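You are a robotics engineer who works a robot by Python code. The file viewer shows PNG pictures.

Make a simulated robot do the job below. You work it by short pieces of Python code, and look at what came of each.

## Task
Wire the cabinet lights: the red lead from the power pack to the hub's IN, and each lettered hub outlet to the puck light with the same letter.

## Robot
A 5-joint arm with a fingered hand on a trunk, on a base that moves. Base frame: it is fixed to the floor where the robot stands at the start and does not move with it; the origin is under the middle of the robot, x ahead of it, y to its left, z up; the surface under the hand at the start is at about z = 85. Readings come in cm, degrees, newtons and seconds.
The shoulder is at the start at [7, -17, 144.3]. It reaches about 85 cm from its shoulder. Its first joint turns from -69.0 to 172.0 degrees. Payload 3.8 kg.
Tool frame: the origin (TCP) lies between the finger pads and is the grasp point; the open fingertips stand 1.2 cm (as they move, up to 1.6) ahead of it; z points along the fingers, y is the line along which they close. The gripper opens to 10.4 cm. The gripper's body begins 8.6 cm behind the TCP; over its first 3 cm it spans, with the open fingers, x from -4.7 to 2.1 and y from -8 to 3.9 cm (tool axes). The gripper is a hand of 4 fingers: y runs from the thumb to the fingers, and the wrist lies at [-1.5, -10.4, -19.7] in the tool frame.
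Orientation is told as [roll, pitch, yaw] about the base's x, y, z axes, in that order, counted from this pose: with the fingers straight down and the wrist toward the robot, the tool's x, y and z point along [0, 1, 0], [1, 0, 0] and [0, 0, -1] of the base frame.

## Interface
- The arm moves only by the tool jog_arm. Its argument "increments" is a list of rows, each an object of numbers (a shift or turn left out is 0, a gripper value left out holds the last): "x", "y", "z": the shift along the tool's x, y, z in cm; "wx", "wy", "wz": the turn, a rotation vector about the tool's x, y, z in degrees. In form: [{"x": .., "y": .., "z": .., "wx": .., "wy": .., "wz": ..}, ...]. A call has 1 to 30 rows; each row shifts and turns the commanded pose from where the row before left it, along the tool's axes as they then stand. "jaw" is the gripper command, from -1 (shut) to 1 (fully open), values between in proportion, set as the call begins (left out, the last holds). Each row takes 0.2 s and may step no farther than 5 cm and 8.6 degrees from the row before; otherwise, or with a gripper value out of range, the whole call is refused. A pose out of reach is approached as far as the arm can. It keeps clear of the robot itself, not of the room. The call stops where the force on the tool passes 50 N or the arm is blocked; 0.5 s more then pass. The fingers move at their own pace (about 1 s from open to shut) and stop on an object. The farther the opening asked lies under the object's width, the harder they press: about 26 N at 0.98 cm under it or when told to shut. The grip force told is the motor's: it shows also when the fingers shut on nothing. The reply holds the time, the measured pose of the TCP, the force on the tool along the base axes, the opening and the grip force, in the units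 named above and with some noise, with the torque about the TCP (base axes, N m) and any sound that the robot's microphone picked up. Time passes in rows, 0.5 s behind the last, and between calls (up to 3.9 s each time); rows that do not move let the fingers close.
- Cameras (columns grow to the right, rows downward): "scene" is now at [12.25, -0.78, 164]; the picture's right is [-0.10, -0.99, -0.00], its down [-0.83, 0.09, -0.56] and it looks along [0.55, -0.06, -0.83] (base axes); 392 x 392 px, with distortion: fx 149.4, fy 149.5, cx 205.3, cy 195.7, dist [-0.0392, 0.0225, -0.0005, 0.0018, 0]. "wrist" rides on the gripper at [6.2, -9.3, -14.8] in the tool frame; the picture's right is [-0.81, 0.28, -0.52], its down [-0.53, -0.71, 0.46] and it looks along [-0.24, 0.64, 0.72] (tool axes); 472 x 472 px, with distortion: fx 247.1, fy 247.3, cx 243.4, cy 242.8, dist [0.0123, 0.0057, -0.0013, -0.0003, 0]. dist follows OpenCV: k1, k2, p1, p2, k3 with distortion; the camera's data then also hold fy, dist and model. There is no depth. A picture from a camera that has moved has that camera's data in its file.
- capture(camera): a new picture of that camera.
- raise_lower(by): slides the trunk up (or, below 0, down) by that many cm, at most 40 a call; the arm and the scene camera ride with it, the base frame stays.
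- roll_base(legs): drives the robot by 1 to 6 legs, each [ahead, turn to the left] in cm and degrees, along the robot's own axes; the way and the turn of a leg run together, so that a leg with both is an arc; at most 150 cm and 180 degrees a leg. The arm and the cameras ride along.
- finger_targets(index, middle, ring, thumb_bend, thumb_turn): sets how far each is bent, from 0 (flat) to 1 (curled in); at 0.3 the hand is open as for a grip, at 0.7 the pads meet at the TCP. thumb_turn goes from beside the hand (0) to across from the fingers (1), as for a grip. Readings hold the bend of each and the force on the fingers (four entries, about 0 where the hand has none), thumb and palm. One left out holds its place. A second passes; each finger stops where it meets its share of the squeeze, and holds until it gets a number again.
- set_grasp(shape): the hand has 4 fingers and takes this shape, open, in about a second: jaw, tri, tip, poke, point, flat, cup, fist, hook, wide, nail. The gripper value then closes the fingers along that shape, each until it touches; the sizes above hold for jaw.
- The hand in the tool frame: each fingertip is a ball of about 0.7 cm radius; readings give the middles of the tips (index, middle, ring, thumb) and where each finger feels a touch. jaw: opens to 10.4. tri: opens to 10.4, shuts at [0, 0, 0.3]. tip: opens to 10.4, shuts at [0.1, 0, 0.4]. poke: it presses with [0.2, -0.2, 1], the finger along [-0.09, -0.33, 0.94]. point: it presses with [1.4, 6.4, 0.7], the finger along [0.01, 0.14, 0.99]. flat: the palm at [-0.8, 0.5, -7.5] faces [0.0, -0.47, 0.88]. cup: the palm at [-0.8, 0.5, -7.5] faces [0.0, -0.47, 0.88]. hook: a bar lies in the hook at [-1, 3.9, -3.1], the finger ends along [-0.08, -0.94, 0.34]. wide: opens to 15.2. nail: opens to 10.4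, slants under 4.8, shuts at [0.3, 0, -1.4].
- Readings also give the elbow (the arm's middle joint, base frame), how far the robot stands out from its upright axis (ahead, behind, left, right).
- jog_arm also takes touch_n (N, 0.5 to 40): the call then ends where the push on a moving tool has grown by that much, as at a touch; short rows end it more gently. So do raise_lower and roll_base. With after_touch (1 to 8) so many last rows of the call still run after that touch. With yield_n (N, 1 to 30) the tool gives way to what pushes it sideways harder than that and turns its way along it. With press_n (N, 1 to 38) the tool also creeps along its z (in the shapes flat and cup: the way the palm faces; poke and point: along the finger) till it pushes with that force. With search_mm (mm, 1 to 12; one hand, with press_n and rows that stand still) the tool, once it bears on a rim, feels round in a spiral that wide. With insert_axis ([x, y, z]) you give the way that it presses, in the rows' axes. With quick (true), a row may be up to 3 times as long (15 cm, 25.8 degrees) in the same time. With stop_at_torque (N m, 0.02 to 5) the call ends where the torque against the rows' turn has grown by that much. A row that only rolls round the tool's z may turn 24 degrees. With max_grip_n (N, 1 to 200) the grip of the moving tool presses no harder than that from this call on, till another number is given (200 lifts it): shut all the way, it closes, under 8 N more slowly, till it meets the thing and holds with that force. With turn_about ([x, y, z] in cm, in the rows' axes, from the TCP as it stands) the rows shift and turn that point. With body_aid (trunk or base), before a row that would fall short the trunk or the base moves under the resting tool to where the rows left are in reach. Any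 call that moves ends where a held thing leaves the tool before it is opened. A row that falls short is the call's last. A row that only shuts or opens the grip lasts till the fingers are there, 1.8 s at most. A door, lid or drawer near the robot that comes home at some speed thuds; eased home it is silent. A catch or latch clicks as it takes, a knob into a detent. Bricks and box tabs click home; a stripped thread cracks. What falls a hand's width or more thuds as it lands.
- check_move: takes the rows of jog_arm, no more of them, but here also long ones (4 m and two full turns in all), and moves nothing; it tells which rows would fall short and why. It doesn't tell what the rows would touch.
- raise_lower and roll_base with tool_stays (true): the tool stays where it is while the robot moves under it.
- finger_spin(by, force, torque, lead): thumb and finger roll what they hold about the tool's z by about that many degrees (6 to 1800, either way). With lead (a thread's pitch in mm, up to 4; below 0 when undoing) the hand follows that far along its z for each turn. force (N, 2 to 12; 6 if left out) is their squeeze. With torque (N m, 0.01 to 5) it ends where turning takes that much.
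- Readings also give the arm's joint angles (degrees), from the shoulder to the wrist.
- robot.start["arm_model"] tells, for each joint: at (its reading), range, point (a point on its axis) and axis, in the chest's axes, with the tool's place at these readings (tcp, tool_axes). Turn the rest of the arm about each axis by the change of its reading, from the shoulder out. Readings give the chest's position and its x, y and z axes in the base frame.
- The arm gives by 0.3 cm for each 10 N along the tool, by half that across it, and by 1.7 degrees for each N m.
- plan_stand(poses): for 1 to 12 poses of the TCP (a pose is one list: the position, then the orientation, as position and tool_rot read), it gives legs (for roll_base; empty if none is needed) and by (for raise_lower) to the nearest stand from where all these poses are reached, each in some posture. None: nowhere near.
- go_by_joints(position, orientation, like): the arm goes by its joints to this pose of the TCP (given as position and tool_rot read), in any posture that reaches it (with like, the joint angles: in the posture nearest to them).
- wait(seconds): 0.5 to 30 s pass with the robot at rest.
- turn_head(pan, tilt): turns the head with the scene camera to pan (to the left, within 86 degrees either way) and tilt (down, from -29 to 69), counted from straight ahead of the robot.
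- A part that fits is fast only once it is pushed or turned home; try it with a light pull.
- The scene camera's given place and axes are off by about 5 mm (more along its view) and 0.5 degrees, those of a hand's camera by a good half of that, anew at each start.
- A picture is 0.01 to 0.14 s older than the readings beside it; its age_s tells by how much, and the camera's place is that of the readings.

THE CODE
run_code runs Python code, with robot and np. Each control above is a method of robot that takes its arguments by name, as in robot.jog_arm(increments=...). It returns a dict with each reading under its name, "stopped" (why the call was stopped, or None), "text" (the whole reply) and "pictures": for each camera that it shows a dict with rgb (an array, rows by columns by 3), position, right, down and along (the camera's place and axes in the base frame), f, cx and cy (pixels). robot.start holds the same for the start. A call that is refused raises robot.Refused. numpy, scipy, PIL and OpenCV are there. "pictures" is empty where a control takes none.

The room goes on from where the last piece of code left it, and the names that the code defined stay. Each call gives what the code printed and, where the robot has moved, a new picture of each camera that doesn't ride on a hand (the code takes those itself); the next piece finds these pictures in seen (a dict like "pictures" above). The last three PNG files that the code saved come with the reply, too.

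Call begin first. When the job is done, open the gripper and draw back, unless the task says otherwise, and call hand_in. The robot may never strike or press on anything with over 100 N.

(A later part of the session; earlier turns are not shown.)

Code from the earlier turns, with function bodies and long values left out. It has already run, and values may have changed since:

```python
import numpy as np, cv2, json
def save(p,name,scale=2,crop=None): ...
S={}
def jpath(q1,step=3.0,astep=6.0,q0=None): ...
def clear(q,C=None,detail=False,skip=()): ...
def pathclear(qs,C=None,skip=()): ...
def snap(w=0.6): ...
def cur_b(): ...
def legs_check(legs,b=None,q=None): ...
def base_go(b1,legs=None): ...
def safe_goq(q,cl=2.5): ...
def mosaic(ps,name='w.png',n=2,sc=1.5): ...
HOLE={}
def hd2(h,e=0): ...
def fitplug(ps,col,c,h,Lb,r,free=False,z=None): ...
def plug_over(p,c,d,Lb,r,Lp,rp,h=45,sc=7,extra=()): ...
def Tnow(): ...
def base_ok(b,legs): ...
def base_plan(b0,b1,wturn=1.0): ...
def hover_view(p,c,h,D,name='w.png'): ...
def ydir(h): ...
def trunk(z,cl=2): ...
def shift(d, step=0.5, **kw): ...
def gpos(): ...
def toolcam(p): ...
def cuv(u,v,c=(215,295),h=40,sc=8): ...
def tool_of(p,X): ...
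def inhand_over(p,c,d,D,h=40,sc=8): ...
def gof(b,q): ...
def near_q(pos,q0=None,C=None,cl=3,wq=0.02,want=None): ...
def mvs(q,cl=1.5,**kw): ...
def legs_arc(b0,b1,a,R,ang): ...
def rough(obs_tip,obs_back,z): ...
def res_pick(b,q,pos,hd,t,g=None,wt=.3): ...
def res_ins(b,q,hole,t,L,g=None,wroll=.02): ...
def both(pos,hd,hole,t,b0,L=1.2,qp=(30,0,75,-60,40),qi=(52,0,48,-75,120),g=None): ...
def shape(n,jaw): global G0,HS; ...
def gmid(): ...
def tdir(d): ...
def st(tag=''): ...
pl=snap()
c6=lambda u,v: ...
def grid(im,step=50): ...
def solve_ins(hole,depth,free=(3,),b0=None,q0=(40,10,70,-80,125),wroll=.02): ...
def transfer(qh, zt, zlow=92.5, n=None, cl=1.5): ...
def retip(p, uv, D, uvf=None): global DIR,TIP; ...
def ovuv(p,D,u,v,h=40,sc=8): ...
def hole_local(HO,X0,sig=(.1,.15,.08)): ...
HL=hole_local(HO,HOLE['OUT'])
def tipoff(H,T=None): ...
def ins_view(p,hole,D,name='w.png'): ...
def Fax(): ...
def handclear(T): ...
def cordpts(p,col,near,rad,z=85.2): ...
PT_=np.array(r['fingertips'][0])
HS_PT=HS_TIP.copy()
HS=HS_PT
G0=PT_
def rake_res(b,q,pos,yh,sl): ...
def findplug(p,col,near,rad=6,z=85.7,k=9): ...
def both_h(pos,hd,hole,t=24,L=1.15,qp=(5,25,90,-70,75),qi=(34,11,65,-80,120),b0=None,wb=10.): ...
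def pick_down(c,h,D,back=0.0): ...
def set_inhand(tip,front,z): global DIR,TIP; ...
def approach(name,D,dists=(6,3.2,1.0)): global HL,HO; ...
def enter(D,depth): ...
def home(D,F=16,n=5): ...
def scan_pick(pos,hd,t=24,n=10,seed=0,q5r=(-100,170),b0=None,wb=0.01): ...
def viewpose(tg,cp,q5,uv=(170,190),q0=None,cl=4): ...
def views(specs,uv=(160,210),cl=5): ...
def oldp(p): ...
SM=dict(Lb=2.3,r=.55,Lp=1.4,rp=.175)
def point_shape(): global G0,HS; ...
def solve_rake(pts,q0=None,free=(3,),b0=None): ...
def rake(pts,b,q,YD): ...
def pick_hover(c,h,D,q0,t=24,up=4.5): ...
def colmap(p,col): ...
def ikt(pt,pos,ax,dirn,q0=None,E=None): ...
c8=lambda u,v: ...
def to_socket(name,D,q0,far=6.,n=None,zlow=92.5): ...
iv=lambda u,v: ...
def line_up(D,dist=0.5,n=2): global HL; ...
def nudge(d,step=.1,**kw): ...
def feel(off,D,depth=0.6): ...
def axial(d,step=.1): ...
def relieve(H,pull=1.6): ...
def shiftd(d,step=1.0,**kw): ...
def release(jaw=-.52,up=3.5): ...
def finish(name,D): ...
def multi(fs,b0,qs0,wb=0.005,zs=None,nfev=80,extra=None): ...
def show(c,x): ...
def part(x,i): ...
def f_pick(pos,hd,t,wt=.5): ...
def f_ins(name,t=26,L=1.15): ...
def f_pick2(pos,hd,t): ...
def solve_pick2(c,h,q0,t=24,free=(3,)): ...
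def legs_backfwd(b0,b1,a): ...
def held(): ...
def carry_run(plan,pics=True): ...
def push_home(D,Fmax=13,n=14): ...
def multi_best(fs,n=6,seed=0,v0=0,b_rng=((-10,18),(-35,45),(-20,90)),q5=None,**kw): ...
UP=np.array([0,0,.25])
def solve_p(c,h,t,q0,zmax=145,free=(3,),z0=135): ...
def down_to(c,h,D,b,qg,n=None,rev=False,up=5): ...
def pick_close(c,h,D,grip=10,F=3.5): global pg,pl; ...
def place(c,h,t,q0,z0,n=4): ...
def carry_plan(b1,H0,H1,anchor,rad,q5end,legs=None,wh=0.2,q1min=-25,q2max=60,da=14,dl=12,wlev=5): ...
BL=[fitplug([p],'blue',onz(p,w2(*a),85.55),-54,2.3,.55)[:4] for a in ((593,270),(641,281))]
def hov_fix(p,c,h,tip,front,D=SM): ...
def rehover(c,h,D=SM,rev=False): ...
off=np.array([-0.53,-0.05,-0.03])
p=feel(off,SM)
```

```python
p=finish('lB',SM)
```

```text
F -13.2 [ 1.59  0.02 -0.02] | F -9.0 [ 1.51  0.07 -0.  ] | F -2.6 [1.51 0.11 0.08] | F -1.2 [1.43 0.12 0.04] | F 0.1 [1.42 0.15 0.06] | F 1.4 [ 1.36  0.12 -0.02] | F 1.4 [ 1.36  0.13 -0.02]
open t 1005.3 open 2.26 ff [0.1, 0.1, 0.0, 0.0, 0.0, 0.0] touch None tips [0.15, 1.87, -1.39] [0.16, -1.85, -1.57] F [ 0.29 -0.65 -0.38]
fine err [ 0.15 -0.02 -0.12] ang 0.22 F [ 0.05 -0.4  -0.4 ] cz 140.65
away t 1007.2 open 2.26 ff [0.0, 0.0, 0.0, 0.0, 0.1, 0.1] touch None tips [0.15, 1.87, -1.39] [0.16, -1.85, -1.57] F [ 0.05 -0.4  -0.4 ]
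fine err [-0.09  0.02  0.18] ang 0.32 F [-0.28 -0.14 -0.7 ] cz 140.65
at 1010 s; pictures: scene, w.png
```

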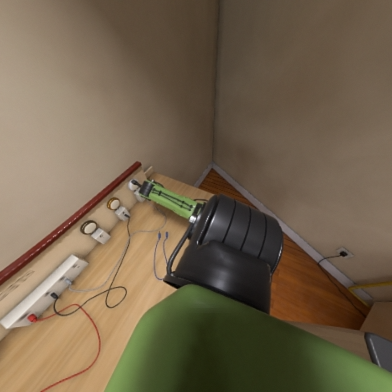

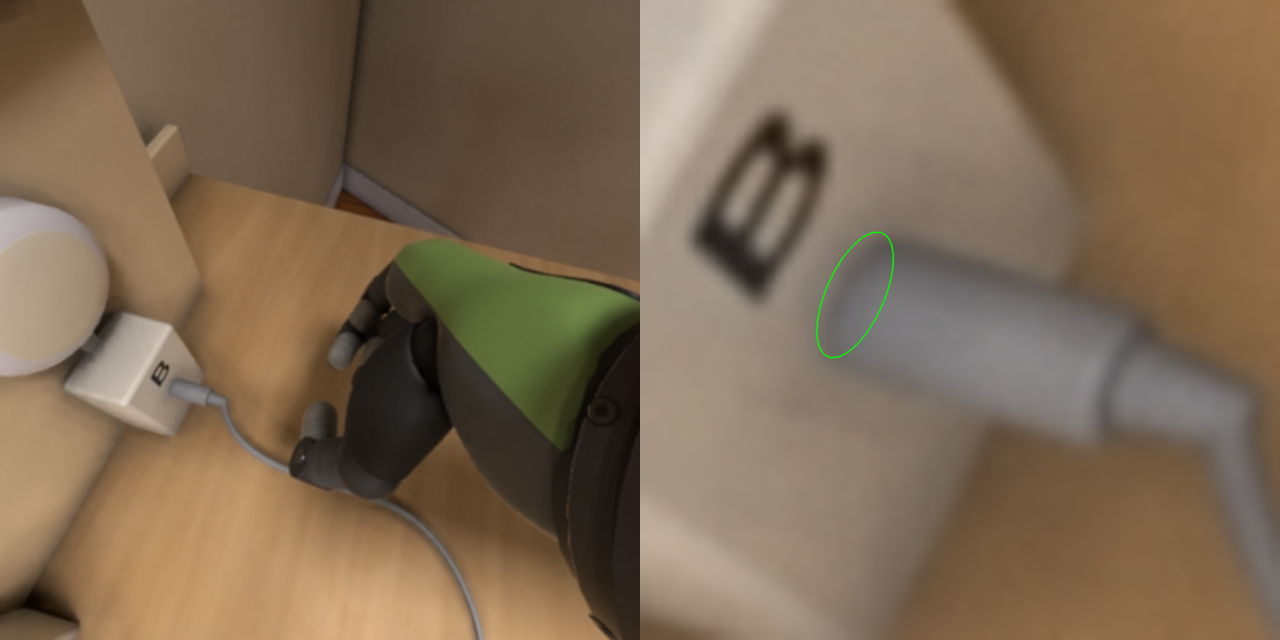

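```python
mvs(near_q(gpos()+[-6,3,5],cl=4),cl=1.5)
tg=np.array([62,-11,85.5])
V=views([(tg,tg+[2,8,25],110),(tg,tg+[-10,6,24],60)],uv=(170,200))
```

```text
[  -7.76   12.12  116.97 -111.    110.  ] [ 61.56  -3.82 108.91] (6.46, 8.9)
[-23.63  28.2  127.11 -90.66  60.  ] [ 51.67  -2.99 108.58] (6.4, 8.9)
at 1016 s; pictures: scene, w.png
```

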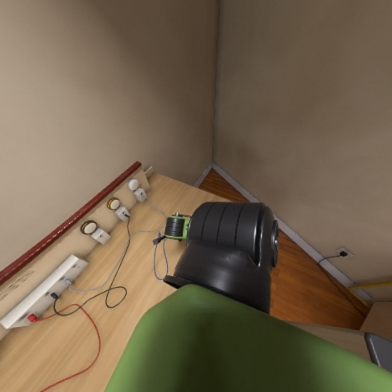

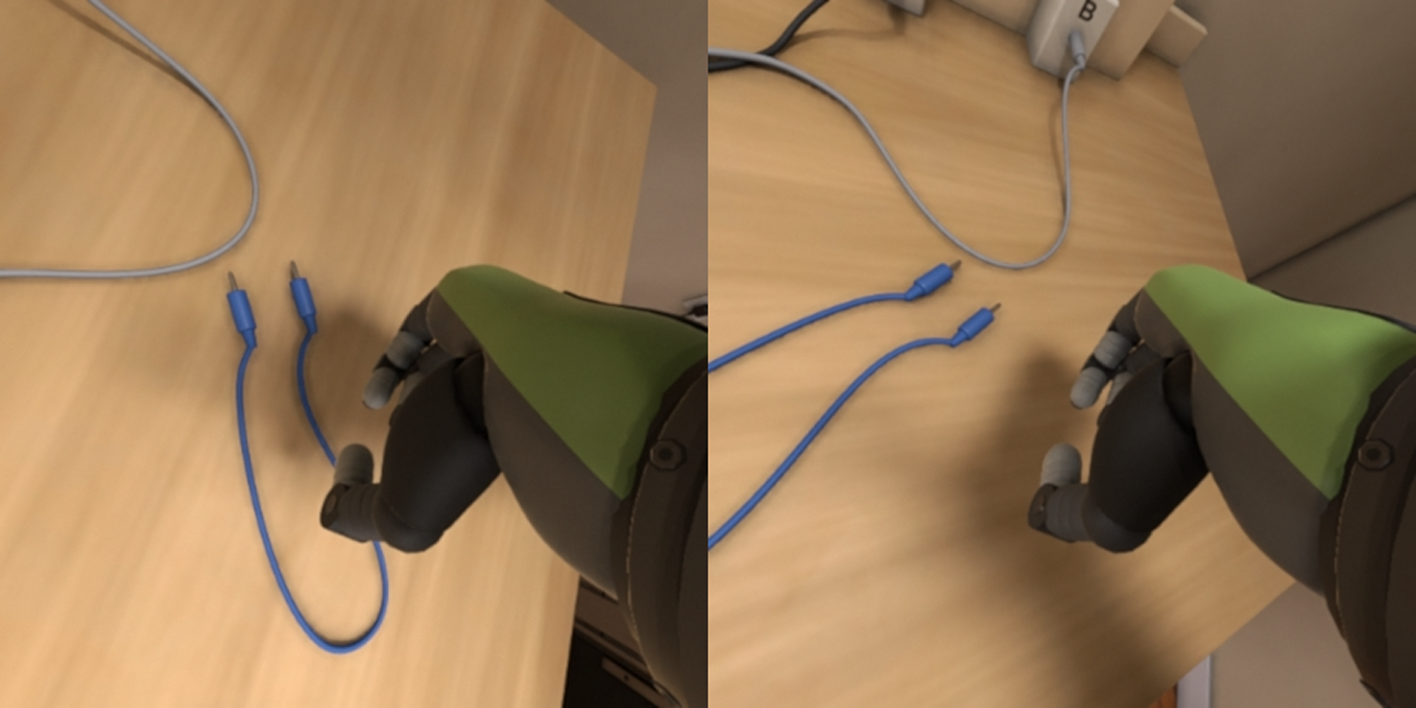

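```python
BL=[fitplug(V,'blue',x[:3],x[3],2.3,.55)[:4] for x in BL]; print(BL)
mosaic([plug_over(k,x[:3],hd2(x[3]),2.3,.55,1.4,.175) for k in V for x in BL],'w.png',2,.8)
for nm,x in (('lC',BL[0]),('hC',BL[1])):
    for b0 in ([10,30,25],[15,25,20]):
        cst,X=multi([f_pick(x[:3]+UP,x[3],24),f_ins(nm)],b0,[[-8.6,37,96,-109,160],[29,27.5,51,-62,106]],zs=[133,137.7],wb=0.02); print(nm); show(cst,X)
print(PT_, HS_PT if len(str(HS_PT))<1500 else '')
```

```text
[array([ 63.51,  -9.73,  85.55, -54.05]), array([ 60.35, -12.02,  85.55, -54.37])]
lC
cost 0.53 b [ 12.11  28.85  22.97 136.4 ] q [   8.54   34.99   66.75 -104.78  160.47] roll -0 base [15.8 15.9] {'table': (0.6, 8)}
cost 0.53 b [ 12.11  28.85  22.97 137.52] q [ 31.71  27.76  46.94 -64.13 113.73] roll -19 base [15.8 15.9] {'table': (2.78, 8), 'board': (2.51, 20), 'rail': (1.7, 20), 'lC': (0.64, 1)}
lC
cost 0.52 b [ 16.75  27.29  21.45 137.07] q [   1.14   32.88   77.96 -109.    163.96] roll -0 base [14.8 11.6] {'table': (0.6, 8)}
cost 0.52 b [ 16.75  27.29  21.45 138.46] q [ 21.83  25.79  63.16 -70.83 117.37] roll -20 base [14.8 11.6] {'table': (2.75, 8), 'board': (2.51, 20), 'rail': (1.7, 20), 'lC': (0.64, 1)}
hC
cost 0.06 b [ 11.25  31.74  24.56 144.14] q [ 10.06  34.76  42.89 -83.25 161.34] roll 0 base [13.8 16.3] {'table': (0.6, 8)}
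cost 0.06 b [ 11.25  31.74  24.56 139.48] q [ 33.51  19.81  46.37 -64.3  120.  ] roll -28 base [13.8 16.3] {'table': (2.37, 8), 'rail': (2.62, 20), 'hub': (0.59, 1), 'plughB': (2.0, 13)}
hC
cost 0.07 b [ 14.9   28.44  20.91 141.  ] q [  0.82  32.89  68.22 -98.88 163.95] roll 0 base [14.7 13.6] {'table': (0.6, 8)}
cost 0.07 b [ 14.9   28.44  20.91 136.96] q [ 27.96  14.45  64.   -74.76 120.98] roll -32 base [14.7 13.6] {'table': (2.19, 8), 'rail': (2.62, 20), 'hub': (0.59, 1), 'plughB': (2.24, 13)}
[ 1.34  6.39 -0.13] [[  1.34   6.39  -0.13   0.72]
 [  1.35   6.    -2.1    0.85]
 [  1.2    5.2   -4.5    0.95]
 [  1.05   4.    -6.3    1.1 ]
 [  0.9    2.8   -8.1    1.3 ]
 [ -1.     3.3   -3.6    1.  ]
 [ -0.9    0.6   -3.1    0.9 ]
 [ -0.9    3.2   -8.4    1.3 ]
 [ -3.     2.5   -3.8    1.  ]
 [ -2.6    0.1   -3.7    0.9 ]
 [ -3.1    2.5   -6.1    1.  ]
 [ -3.2    2.6   -8.5    1.4 ]
 [  2.     3.44  -2.74   0.9 ]
 [  1.    -2.6   -3.5    1.1 ]
 [  0.3   -4.2   -5.3    1.3 ]
 [  0.7   -2.5   -9.     1.8 ]
 [ -1.3    0.   -10.     3.3 ]
 [ -1.4   -3.5  -12.5    3.3 ]
 [ -1.5   -7.   -15.5    3.8 ]
 [ -1.5  -10.4  -19.7    5.  ]
 [  6.44  -9.3  -15.2    2.2 ]]
at 1016 s; pictures: w.png
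```

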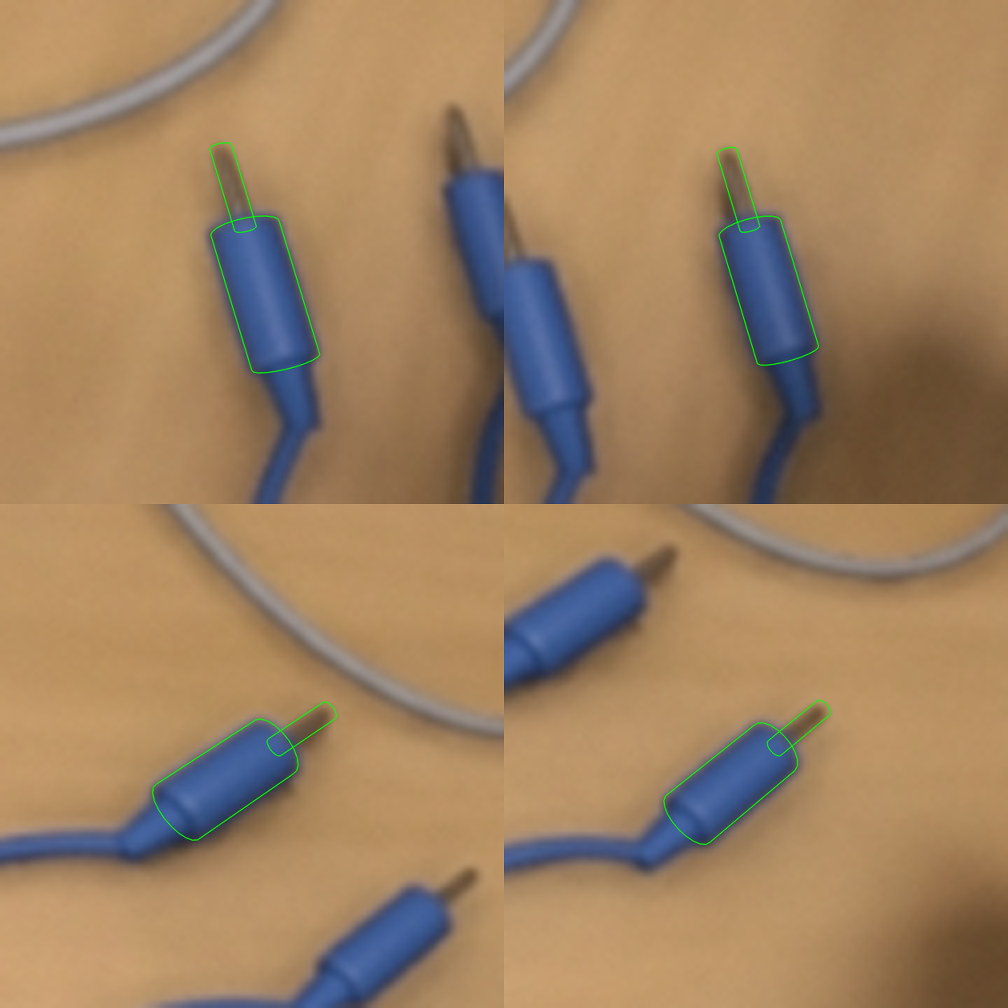

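```python
d=hd2(BL[1][3]); nr=np.array([d[1],-d[0],0]); c1=BL[1][:3].copy(); c1[2]=85.85
pts=[c1-0.4*d-1.95*nr, c1-0.4*d+0.5*nr, c1-0.4*d+2.6*nr]; print(pts)
hs0,g00=HS,G0; HS,G0=HS_PT,PT_
r1=solve_rake(pts); r2=solve_rake(pts,b0=[13.5,28.5,22.5,140]); HS,G0=hs0,g00
```

```text
[array([ 61.7 , -10.56,  85.85]), array([ 59.71, -11.98,  85.85]), array([ 58.  , -13.21,  85.85])]
cost 0.07 b [ 18.7   15.34   6.24 147.  ] q [-25.72  21.09  99.73 -44.06  35.38] roll -3 base [25.  13.9] {'table': (1.99, 1)}
z [-0.06  0.01 -1.  ] y [ 0.96 -0.26 -0.06]
cost 0.03 b [ 13.5   28.5   22.5  141.79] q [-25.01  39.75  97.6  -78.45 106.08] roll 0 base [15.3 14.6] {'table': (1.97, 1)}
z [-0. -0. -1.] y [ 0.37 -0.93  0.  ]
at 1016 s; pictures: none, as the robot has not moved
```

```python
trunk(147); mvs(near_q(gpos()+[0,0,5],cl=6),cl=2)
point_shape(); print(gpos(),clear(S['q']))
b,q,YD=solve_rake(pts,q0=r1[1])
p0,p1=rake(pts,b,q,YD)
shiftd(np.array([0.6,0.45,0.])); shiftd(np.array([0,0,5.])); p2=snap(); mosaic([p0,p1,p2],n=3,sc=1.1)
```

```text
[ 57.66 -15.23 103.49] 17.81
cost 0.08 b [ 18.87  15.2    6.24 147.  ] q [-25.8   20.9  100.1  -44.77  35.34] roll -4 base [25.1 13.7] {'table': (1.99, 1)}
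z [-0.06  0.01 -1.  ] y [ 0.96 -0.26 -0.07]
[ 61.8 -10.4  90. ] 0.1 0.0
fine err [ 0.04 -0.08  0.06] ang 0.19 F [-0.41  0.05 -0.1 ] cz 147.06
fine err [ 0.05 -0.06  0.02] ang 0.11 F [-0.03 -0.51  0.3 ] cz 147.06
 t 1025.1 open 0.0 ff [0.0, 0.0, 0.0, 0.0, 0.1, 0.0] touch None tips [1.41, 6.23, -0.05] [1.9, 3.09, -2.67] F [-0.03 -0.51  0.3 ]
fine err [-0.14  0.12  0.09] ang 0.34 F [ 0.29 -0.67  0.  ] cz 147.06
fine err [ 0.14 -0.03 -0.06] ang 0.34 F [-0.28 -0.14  0.6 ] cz 147.06
fine err [-0.09  0.07 -0.02] ang 0.13 F [ 0.07 -0.5   1.2 ] cz 147.06
fine err [ 0.01 -0.08 -0.08] ang 0.20 F [-1.26 -0.37 -0.3 ] cz 147.06
at 1032 s; pictures: scene, w.png
```

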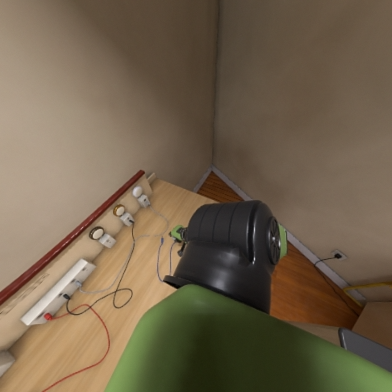

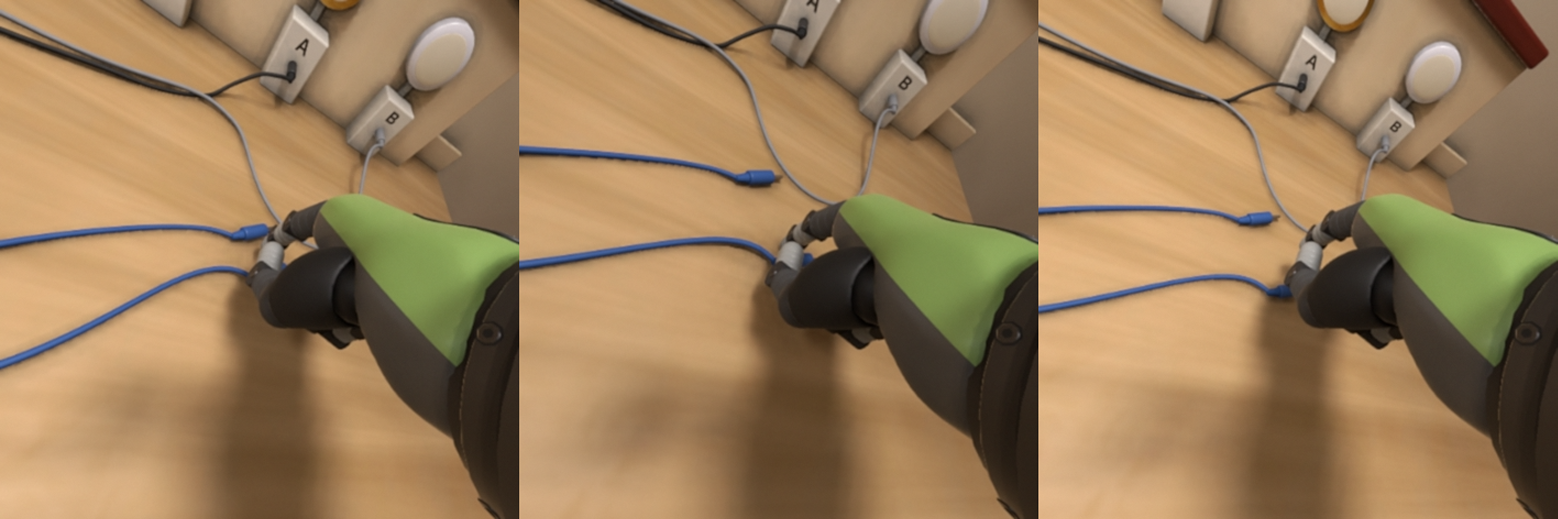

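```python
mvs(near_q(gpos()+[0,0,8],cl=5),cl=1.5); shape('nail',-.6)
q=np.array([8,15,118,-90,110.]); print(pathclear(jpath(q))); safe_goq(q); trunk(145)
B1=[14.5,27.8,22]; legs=base_plan(cur_b(),B1); print(np.round(legs,1),legs_check(legs))
base_go(None,legs=legs)
tg=np.array([60.5,-12,85.5])
V=views([(tg,tg+[2,10,25],125),(tg,tg+[-8,10,24],80)],uv=(170,200))
```

```text
nail 2.11 [[0.35, 1.63, -1.51], [-0.9, -0.44, -4.84], [-2.55, -0.63, -5.61], [0.16, -1.78, -1.6]]
(13.81, 8.9)
[[  0.    0. ]
 [  0.  -13.9]
 [-26.7   0. ]
 [  0.   29.7]
 [ 24.    0. ]] (array([15.45, 13.44, 13.4 ]), array([ 14.5 ,  27.8 ,  22.  , 145.12]))
legs [[0.0, -13.9], [-26.7, 0.0], [0.0, 29.7], [24.0, 0.0]] clear [15.45 13.44 13.4 ]
b [ 13.56  27.46  21.57 145.03] None
[ -13.68   32.04   98.97 -106.17  125.  ] [ 62.02   4.08 106.3 ] (7.18, 8.9)
[-31.    45.96 106.   -87.96  80.  ] [ 54.     3.07 104.43] (7.17, 8.9)
at 1050 s; pictures: scene, w.png
```

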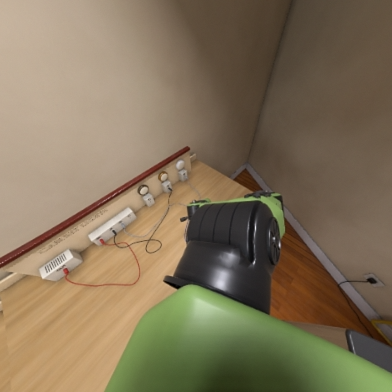

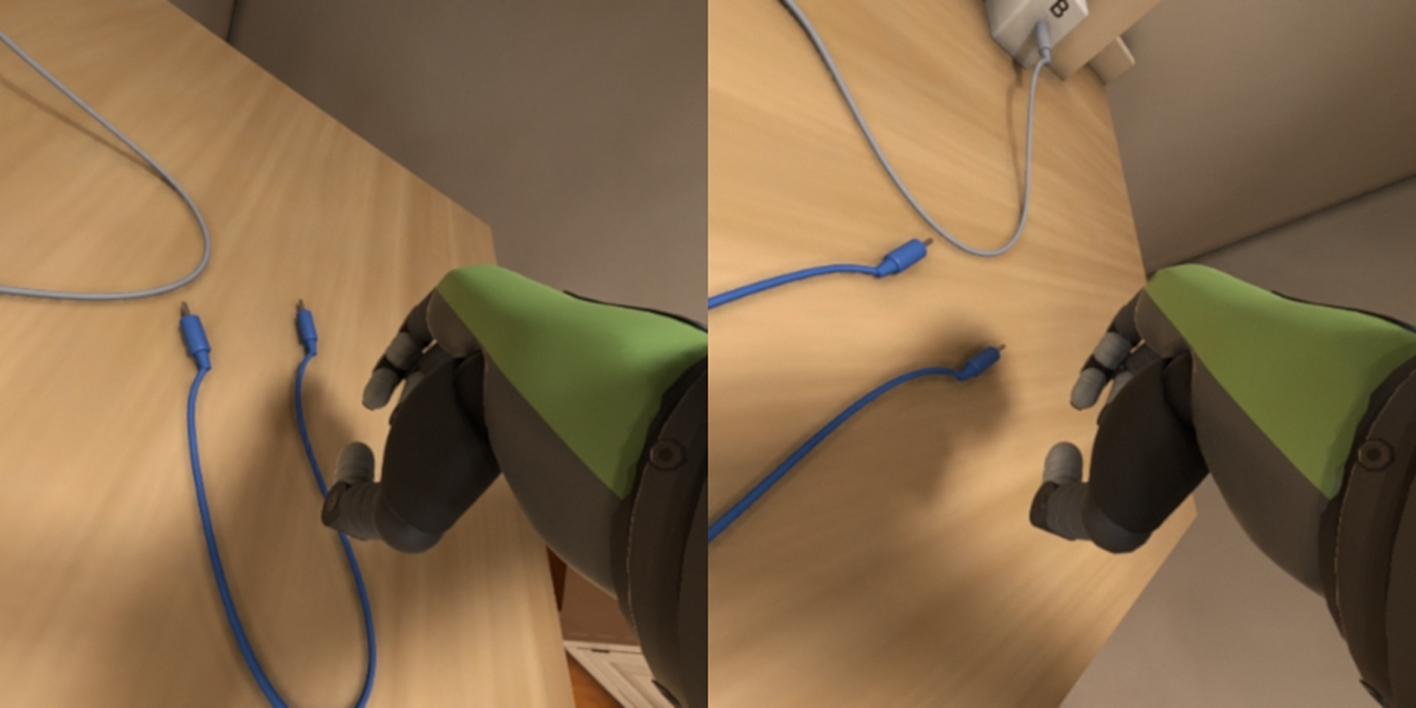

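```python
c0=findplug(V[0],'blue',BL[0],2.5); c1=findplug(V[0],'blue',[57.2,-14.5],3); print(c0,c1)
BL=[fitplug(V,'blue',[*cc[:2],85.55],-55,2.3,.55)[:4] for cc in (c0,c1)]; print(BL,np.linalg.norm(BL[0][:2]-BL[1][:2]))
mosaic([plug_over(k,x[:3],hd2(x[3]),2.3,.55,1.4,.175) for k in V for x in BL],'s.png',4,.6)
c=BL[0][:3].copy(); h=BL[0][3]
b,qg=solve_p(c,h,24,[4,34,72,-107,162],z0=137)
print(pathclear(jpath(qg)),gof(cur_b(),qg))
p=down_to(c,h,SM,b,qg,n=2)
```

```text
[63.62 -9.61 85.7 ] [ 57.11 -13.82  85.7 ]
[array([ 63.65,  -9.78,  85.55, -54.46]), array([ 57.12, -14.06,  85.55, -65.91])] 7.812391151173547
cost 0.06 b [ 14.    27.58  21.56 135.82] q [   6.68   33.66   72.95 -109.05  160.83] roll -0 base [15.9 14.3] {'table': (0.67, 8)}
yaw,roll [-0.01 -0.14] t 23.010242547150806
(8.05, 8.9) [63.65 -9.78 95.04]
[ 58.3 -10.1  93.8] 0.0 2.1
[63.6 -9.7 90.9] 0.1 2.1
over [-0.08  0.07  2.03]
fine err [-0.08 -0.13 -0.08] ang 0.06 F [ 0.05 -0.4   1.9 ] cz 137.65
over [-0.02 -0.1   0.88] yaw -0.0 t 22.8 roll -0.1
at 1061 s; pictures: scene, s.png, w.png
```

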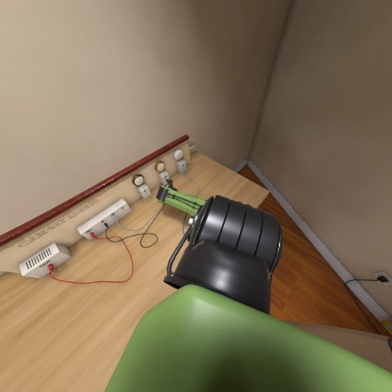

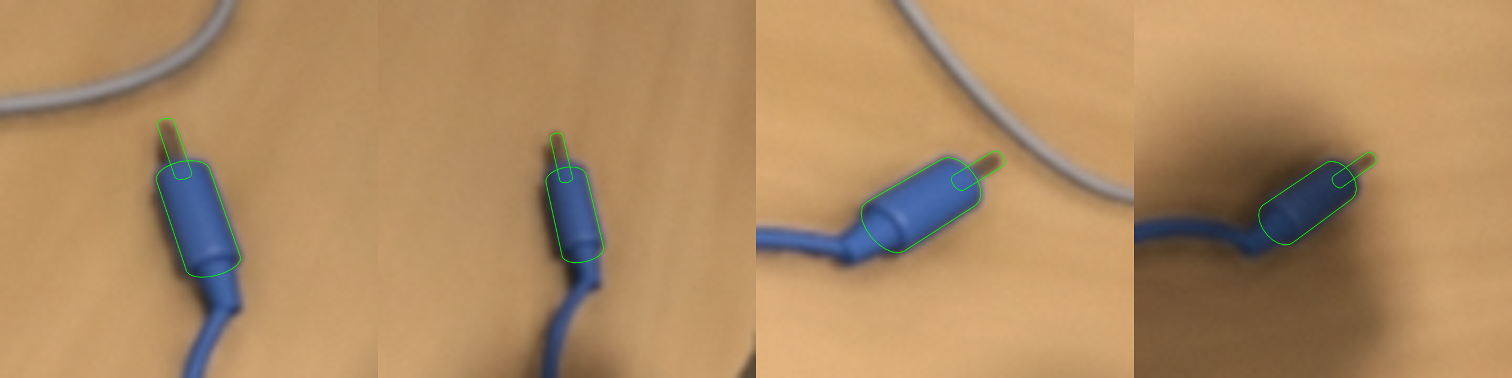

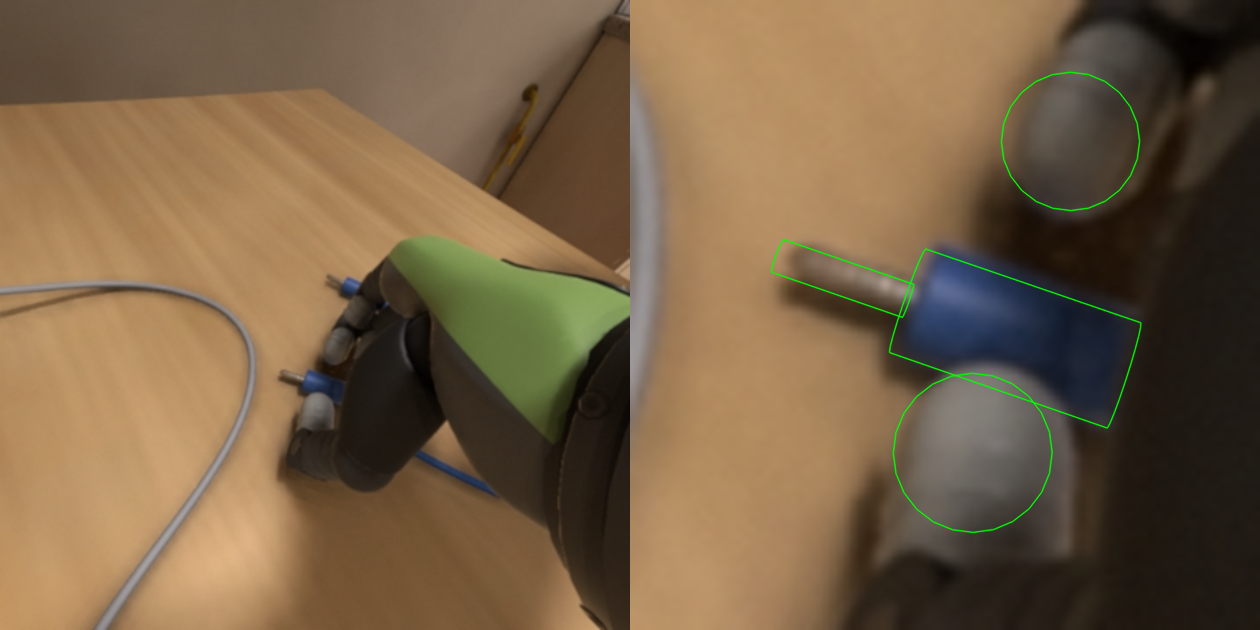

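```python
st(); pick_close(c,h,SM)
```

```text
t 1060.8 open 2.1 ff [0.0, 0.0, 0.1, 0.0, 0.1, 0.0] touch None tips [0.29, 1.84, -1.44] [0.22, -1.81, -1.45] F [0.23 0.02 0.09]
down t 1061.7 open 2.1 ff [0.0, 0.0, 0.0, 0.1, 0.1, 0.1] touch None tips [0.29, 1.84, -1.44] [0.22, -1.81, -1.45] F [0.73 0.6  0.1 ]
height 0.341156941977232
shut t 1063.8 open 0.95 ff [4.4, 0.0, 0.1, 0.1, 2.8, 0.0] touch [[0.09, 0.81, -1.23], None, None, [0.35, -0.72, -1.51]] tips [0.44, 1.01, -1.41] [0.3, -1.3, -1.54] F [-0.11  0.12  3.26]
[ 0.08 -0.05  0.26]
lifted t 1067.2 open 0.68 ff [3.9, 0.0, 0.0, 0.0, 4.0, 0.1] touch [[0.27, 0.49, -1.37], None, None, [0.18, -0.71, -1.36]] tips [0.47, 1.06, -1.42] [0.23, -1.17, -1.47] F [-0.21 -0.28  0.  ]
at 1067 s; pictures: scene, w.png
```

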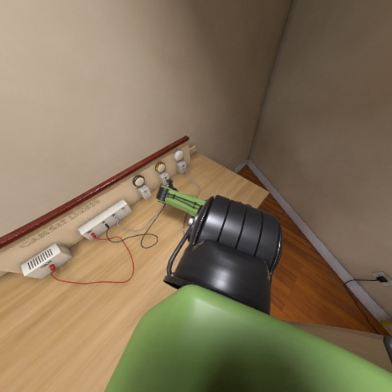

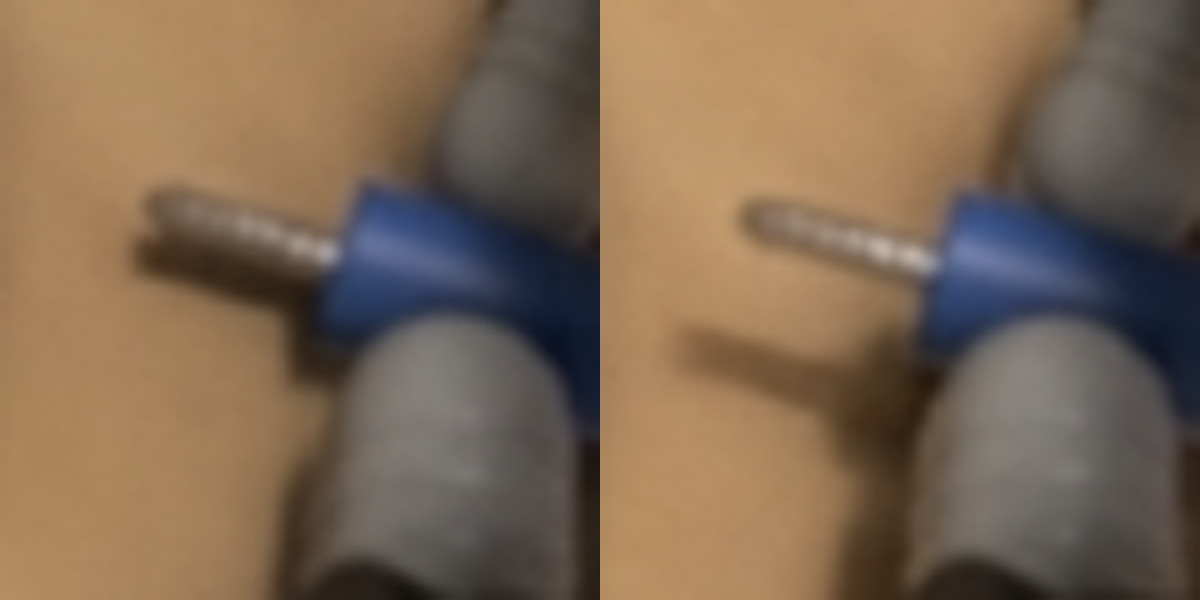

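```python
set_inhand((146,205),(340,256),85.55); retip(pl,c8(142,217),SM,c8(335,267))
bi,qi=solve_ins(HOLE['lC'],1.4,q0=[26,26,56,-68,116])
```

```text
tip [ 2.35 -0.16 -0.31] front [ 1.07 -0.04 -0.84] len 1.38 dir [ 0.92 -0.08  0.39]
tip moved [-0.02 -0.07  0.04] len 1.37 dir [ 0.92 -0.09  0.39]
cost 22.75 b [ 13.95  27.64  21.56 143.23] q [ 38.96  23.75  26.99 -54.87 114.75] roll -24 base [15.9 14.4] {'table': (2.99, 1), 'board': (1.12, 20), 'rail': (0.23, 20), 'lC': (0.26, 13)}
at 1067 s; pictures: none, as the robot has not moved
```

```python
cn=np.array([62,-5.5,85.55])
for hh in (-25,-35):
    solve_p(cn,hh,23,S['q'],z0=136); solve_p(cn,hh,27.5,S['q'],z0=136)
```

```text
cost 0.90 b [ 13.95  27.64  21.56 131.25] q [  -8.55   37.61  102.4  -109.35  143.86] roll -1 base [15.9 14.4] {'table': (0.78, 1)}
yaw,roll [ 0.2  -0.94] t 20.135499684089567
cost 2.45 b [ 13.95  27.64  21.56 130.08] q [ -10.     38.84  105.42 -109.59  146.19] roll -2 base [15.9 14.4] {'table': (0.63, 8)}
yaw,roll [ 0.38 -1.5 ] t 22.685160456532046
cost 2.43 b [ 13.95  27.64  21.56 134.93] q [  -2.6    33.27   90.65 -109.43  147.56] roll -1 base [15.9 14.4] {'table': (0.77, 1)}
yaw,roll [ 0.06 -1.26] t 17.169467859713194
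cost 5.38 b [ 13.95  27.64  21.56 134.26] q [  -3.61   33.85   92.83 -109.64  148.96] roll -2 base [15.9 14.4] {'table': (0.74, 1)}
yaw,roll [ 0.13 -1.84] t 18.762145437469616
at 1067 s; pictures: none, as the robot has not moved
```

```python
for cc,hh in [((63.6,-9.8),-50),((63.6,-9.8),-40),((63.6,-9.8),-25),((63,-8.5),-15)]:
    cn=np.array([*cc,85.55]); print('---',cc,hh)
    solve_p(cn,hh,23,S['q'],z0=136); solve_p(cn,hh,27,S['q'],z0=130)
    cst,X=multi([f_pick(cn+UP,hh,27),f_ins('lC',t=27)],cur_b()[:3],[S['q'],[29,27.5,51,-62,106]],zs=[133,137.7],wb=0.05); show(cst,X)
```

```text
--- (63.6, -9.8) -50
cost 0.00 b [ 13.95  27.64  21.56 135.05] q [   4.23   34.7    77.3  -109.01  157.96] roll -0 base [15.9 14.4] {'table': (0.68, 8)}
yaw,roll [ 0.   -0.03] t 22.834871685900602
cost 0.62 b [ 13.95  27.64  21.56 134.71] q [   3.58   34.97   78.64 -109.18  158.84] roll -0 base [15.9 14.4] {'table': (0.6, 8)}
yaw,roll [ 0.01 -0.49] t 23.751330130703035
cost 0.23 b [ 14.49  28.51  22.31 134.3 ] q [   0.64   36.48   80.74 -109.    161.66] roll 0 base [14.8 13.7] {'table': (0.44, 8)}
cost 0.23 b [ 14.49  28.51  22.31 136.87] q [ 25.1   27.71  59.26 -69.74 116.54] roll -18 base [14.8 13.7] {'table': (2.74, 8), 'board': (2.73, 20), 'rail': (1.93, 20), 'lC': (0.64, 1)}
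--- (63.6, -9.8) -40
cost 0.00 b [ 13.95  27.64  21.56 133.6 ] q [  -1.23   37.05   86.01 -107.4   152.5 ] roll -0 base [15.9 14.4] {'table': (0.67, 8)}
yaw,roll [-0. -0.] t 22.996339955216975
cost 0.23 b [ 13.95  27.64  21.56 132.09] q [  -2.46   38.21   89.65 -109.11  154.11] roll -0 base [15.9 14.4] {'table': (0.52, 8)}
yaw,roll [ 0.05 -0.25] t 25.0955066832476
cost 0.23 b [ 14.27  28.12  21.78 131.76] q [  -4.06   39.14   90.91 -109.    155.75] roll 0 base [15.3 14. ] {'table': (0.44, 8)}
cost 0.23 b [ 14.27  28.12  21.78 134.56] q [ 25.74  27.72  63.32 -74.16 115.75] roll -18 base [15.3 14. ] {'table': (2.75, 8), 'board': (2.73, 20), 'rail': (1.93, 20), 'lC': (0.64, 1)}
--- (63.6, -9.8) -25
cost 0.00 b [ 13.95  27.64  21.56 133.28] q [ -8.91  40.09  93.75 -99.82 145.39] roll -0 base [15.9 14.4] {'table': (0.67, 8)}
yaw,roll [ 0. -0.] t 22.99693828429156
cost 0.12 b [ 13.95  27.64  21.56 131.15] q [ -10.81   42.11   98.44 -101.76  148.32] roll 0 base [15.9 14.4] {'table': (0.47, 8)}
yaw,roll [0.   0.05] t 26.103211027662812
cost 0.23 b [ 14.1   27.55  21.24 130.34] q [ -10.97   42.52  100.22 -103.01  148.47] roll 0 base [15.9 14.3] {'table': (0.44, 8)}
cost 0.23 b [ 14.1   27.55  21.24 132.89] q [ 26.71  27.27  65.81 -77.22 115.08] roll -19 base [15.9 14.3] {'table': (2.73, 8), 'board': (2.73, 20), 'rail': (1.93, 20), 'lC': (0.64, 1)}
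--- (63, -8.5) -15
cost 0.00 b [ 13.95  27.64  21.56 132.35] q [-14.63  42.18 101.08 -96.42 141.77] roll -0 base [15.9 14.4] {'table': (0.67, 8)}
yaw,roll [ 0. -0.] t 22.996686672387845
cost 0.12 b [ 13.95  27.64  21.56 130.46] q [-16.65  44.37 105.14 -97.55 145.24] roll 0 base [15.9 14.4] {'table': (0.47, 8)}
yaw,roll [0.   0.05] t 26.103244029162653
cost 0.23 b [ 14.07  27.54  21.21 129.68] q [-16.7   44.78 106.75 -98.68 145.37] roll 0 base [15.9 14.4] {'table': (0.44, 8)}
cost 0.23 b [ 14.07  27.54  21.21 132.37] q [ 26.81  27.4   66.63 -78.15 114.93] roll -19 base [15.9 14.4] {'table': (2.74, 8), 'board': (2.73, 20), 'rail': (1.93, 20), 'lC': (0.64, 1)}
at 1067 s; pictures: none, as the robot has not moved
```

```python
pa=place([63.1,-9.7,85.55],-36,22.8,S['q'],134,n=1)
print(S['r']['opening']); cn=np.array([63.1,-9.7,85.55])-0.15*hd2(-36); hover_view(pa,cn,-36,SM)
```

```text
cost 0.00 b [ 13.95  27.64  21.56 133.79] q [  -4.05   37.59   88.8  -105.61  150.88] roll -0 base [15.9 14.4] {'table': (0.69, 8)}
yaw,roll [-0. -0.] t 22.796748454049332
[63.2 -9.7 89. ] 4.2 0.68
  >> stopped: the force on the tool changed by as much as was asked; the commanded pose is now the measured one
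set t 1073.3 open 0.7 ff [5.7, 0.0, 0.0, 0.0, 4.5, 0.0] touch [[0.13, 0.62, -1.16], None, None, [0.31, -0.58, -1.41]] tips [0.28, 0.95, -1.31] [0.29, -1.2, -1.51] F [ 0.18 -0.58  1.8 ]
[63.23 -9.71 85.85]
open t 1075.5 open 1.92 ff [0.0, 0.0, 0.1, 0.1, 0.2, 0.0] touch None tips [0.29, 1.44, -1.46] [0.32, -1.37, -1.63] F [-0.05 -0.3   1.62]
2.17
at 1078 s; pictures: scene, w.png
```

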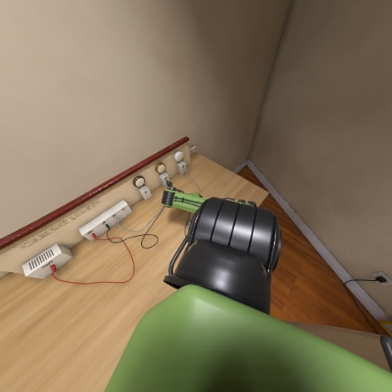

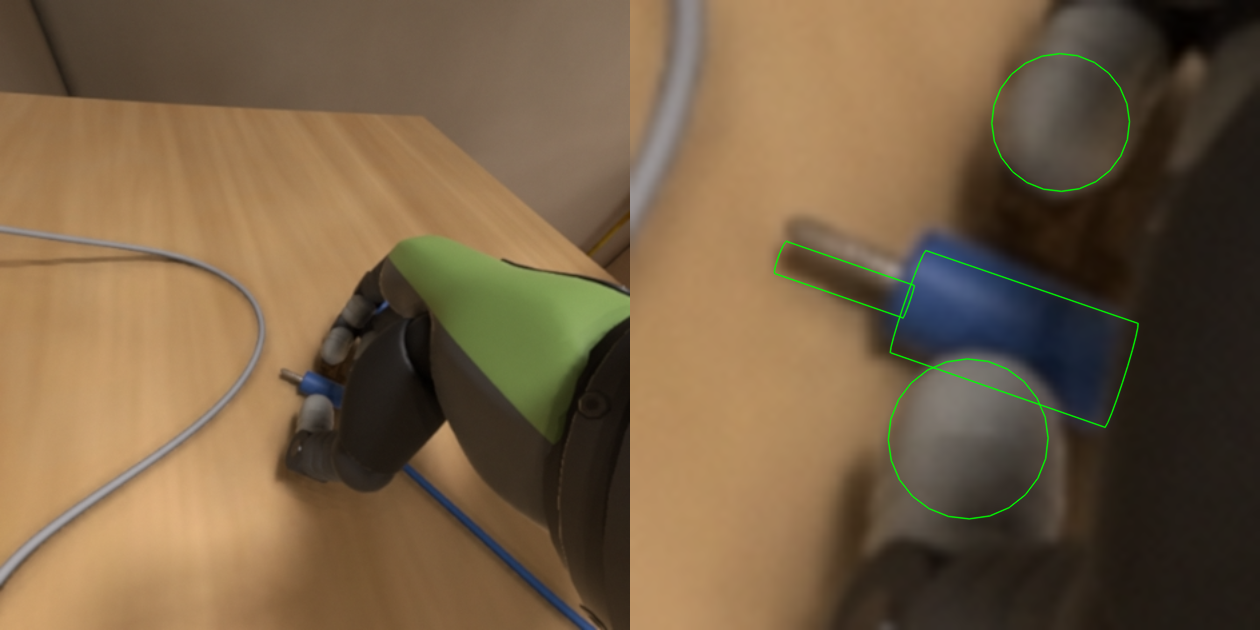

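```python
c,h=hov_fix(pa,cn,-36,(786,224),(903,274)); h=-36+ (h+36)/0.4*0.85; x=fitplug([pa],'blue',c,h,2.3,.55); print(c,h,x)
cg=c-0.1*hd2(h)
b,qg=solve_p(cg,h,26.5,S['q'],z0=132)
p=down_to(cg,h,SM,b,qg,n=1,up=4)
```

```text
len 1.341317291441182 h -40.668874884679674
[62.91 -9.9  85.55] -39.96854365197771 [ 62.99  -9.78  85.55 -42.8    2.3    0.55]
cost 0.10 b [ 14.05  27.62  21.56 132.42] q [  -4.11   38.18   90.85 -109.04  155.18] roll -0 base [15.8 14.3] {'table': (0.51, 8)}
yaw,roll [ 0.02 -0.07] t 25.356072181493047
[62.8 -9.8 89.9] 0.0 2.17
over [0.02 0.01 2.1 ]
over [-0.09  0.06  0.64] yaw -0.1 t 25.4 roll -0.2
at 1083 s; pictures: scene, w.png
```

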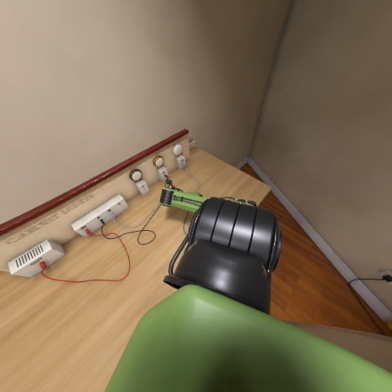

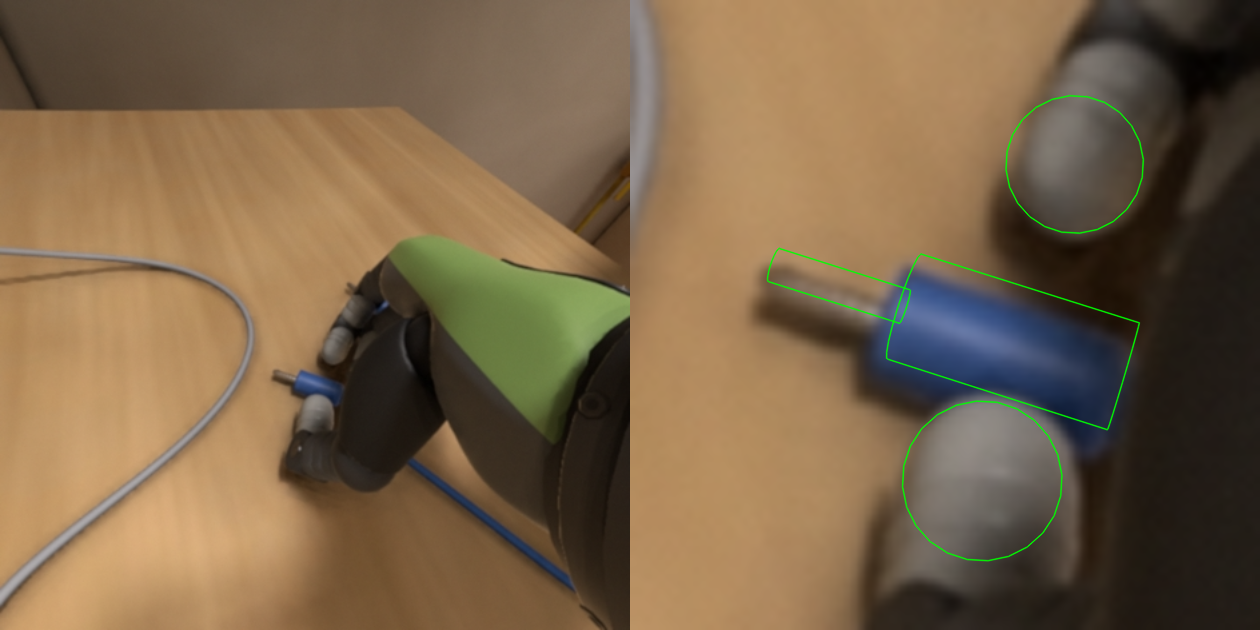

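```python
c,h=hov_fix(p,cg,h,(760,280),(884,320)); cg=c-0.12*hd2(h); print(c,h)
p=rehover(cg,h); save(cv2.imread('w.png')[:,:,::-1],'s.png',1); pick_close(cg,h,SM)
```

```text
len 1.3212057027633957 h -40.18877229536788
[63.06 -9.73 85.55] -40.056635109333776
fine err [ 0.07  0.02 -0.08] ang 0.15 F [-0.19  0.68  0.3 ] cz 132.76
over [0.08 0.01 0.91] yaw 0.0 t 25.4 roll -0.2
  >> stopped: the force on the tool changed by as much as was asked; the commanded pose is now the measured one
down t 1086.6 open 2.17 ff [0.0, 0.1, 0.0, 0.0, 0.9, 0.1] touch [None, None, None, [-0.2, -1.96, -0.64]] tips [0.28, 1.86, -1.36] [0.28, -1.81, -1.55] F [0.67 0.29 1.2 ]
height 0.3322600045153763
shut t 1088.7 open 0.9 ff [4.9, 0.1, 0.0, 0.0, 3.5, 0.0] touch [[0.11, 0.86, -1.07], None, None, [0.17, -0.81, -1.35]] tips [0.37, 1.02, -1.46] [0.25, -1.31, -1.6] F [-0.19 -0.15  2.7 ]
[ 0.06 -0.04  0.23]
lifted t 1091.9 open 0.71 ff [3.6, 0.1, 0.0, 0.0, 3.5, 0.0] touch [[0.48, 0.39, -1.36], None, None, [0.35, -0.78, -1.35]] tips [0.36, 0.91, -1.48] [0.28, -1.32, -1.48] F [-0.22 -0.36 -0.3 ]
at 1092 s; pictures: scene, s.png, w.png
```

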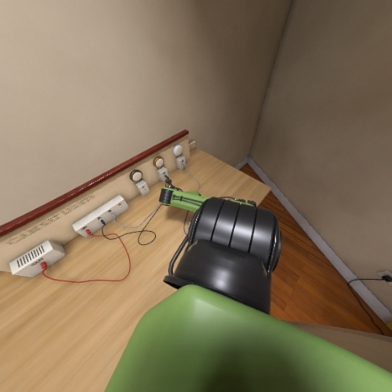

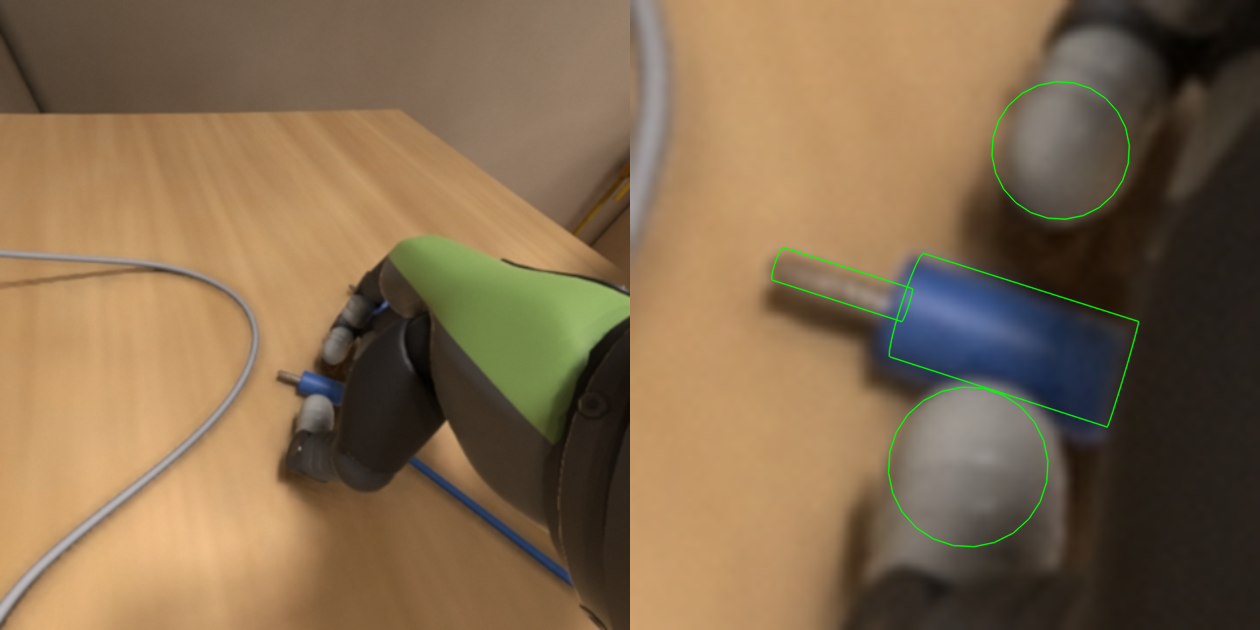

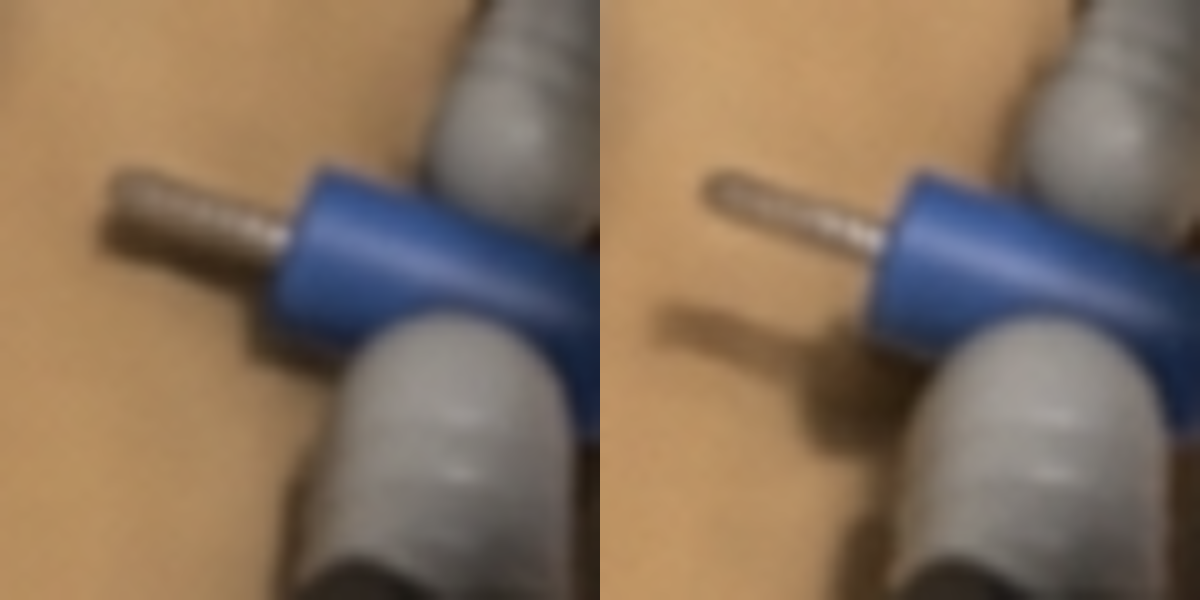

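```python
set_inhand((107,184),(293,243),85.55); retip(pl,c8(103,187),SM,c8(288,246))
bi,qi=solve_ins(HOLE['lC'],1.4,q0=[26,26,56,-68,116])
```

```text
tip [ 2.63 -0.09 -0.17] front [ 1.4  -0.09 -0.76] len 1.36 dir [ 0.9  -0.    0.43]
tip moved [ 0.01 -0.03  0.02] len 1.35 dir [0.9  0.   0.43]
cost 0.69 b [ 14.07  27.64  21.56 143.39] q [ 32.82  24.    35.68 -53.29 114.26] roll -23 base [15.8 14.3] {'table': (2.77, 8), 'board': (2.53, 20), 'rail': (1.7, 20), 'lC': (0.68, 13)}
at 1092 s; pictures: none, as the robot has not moved
```

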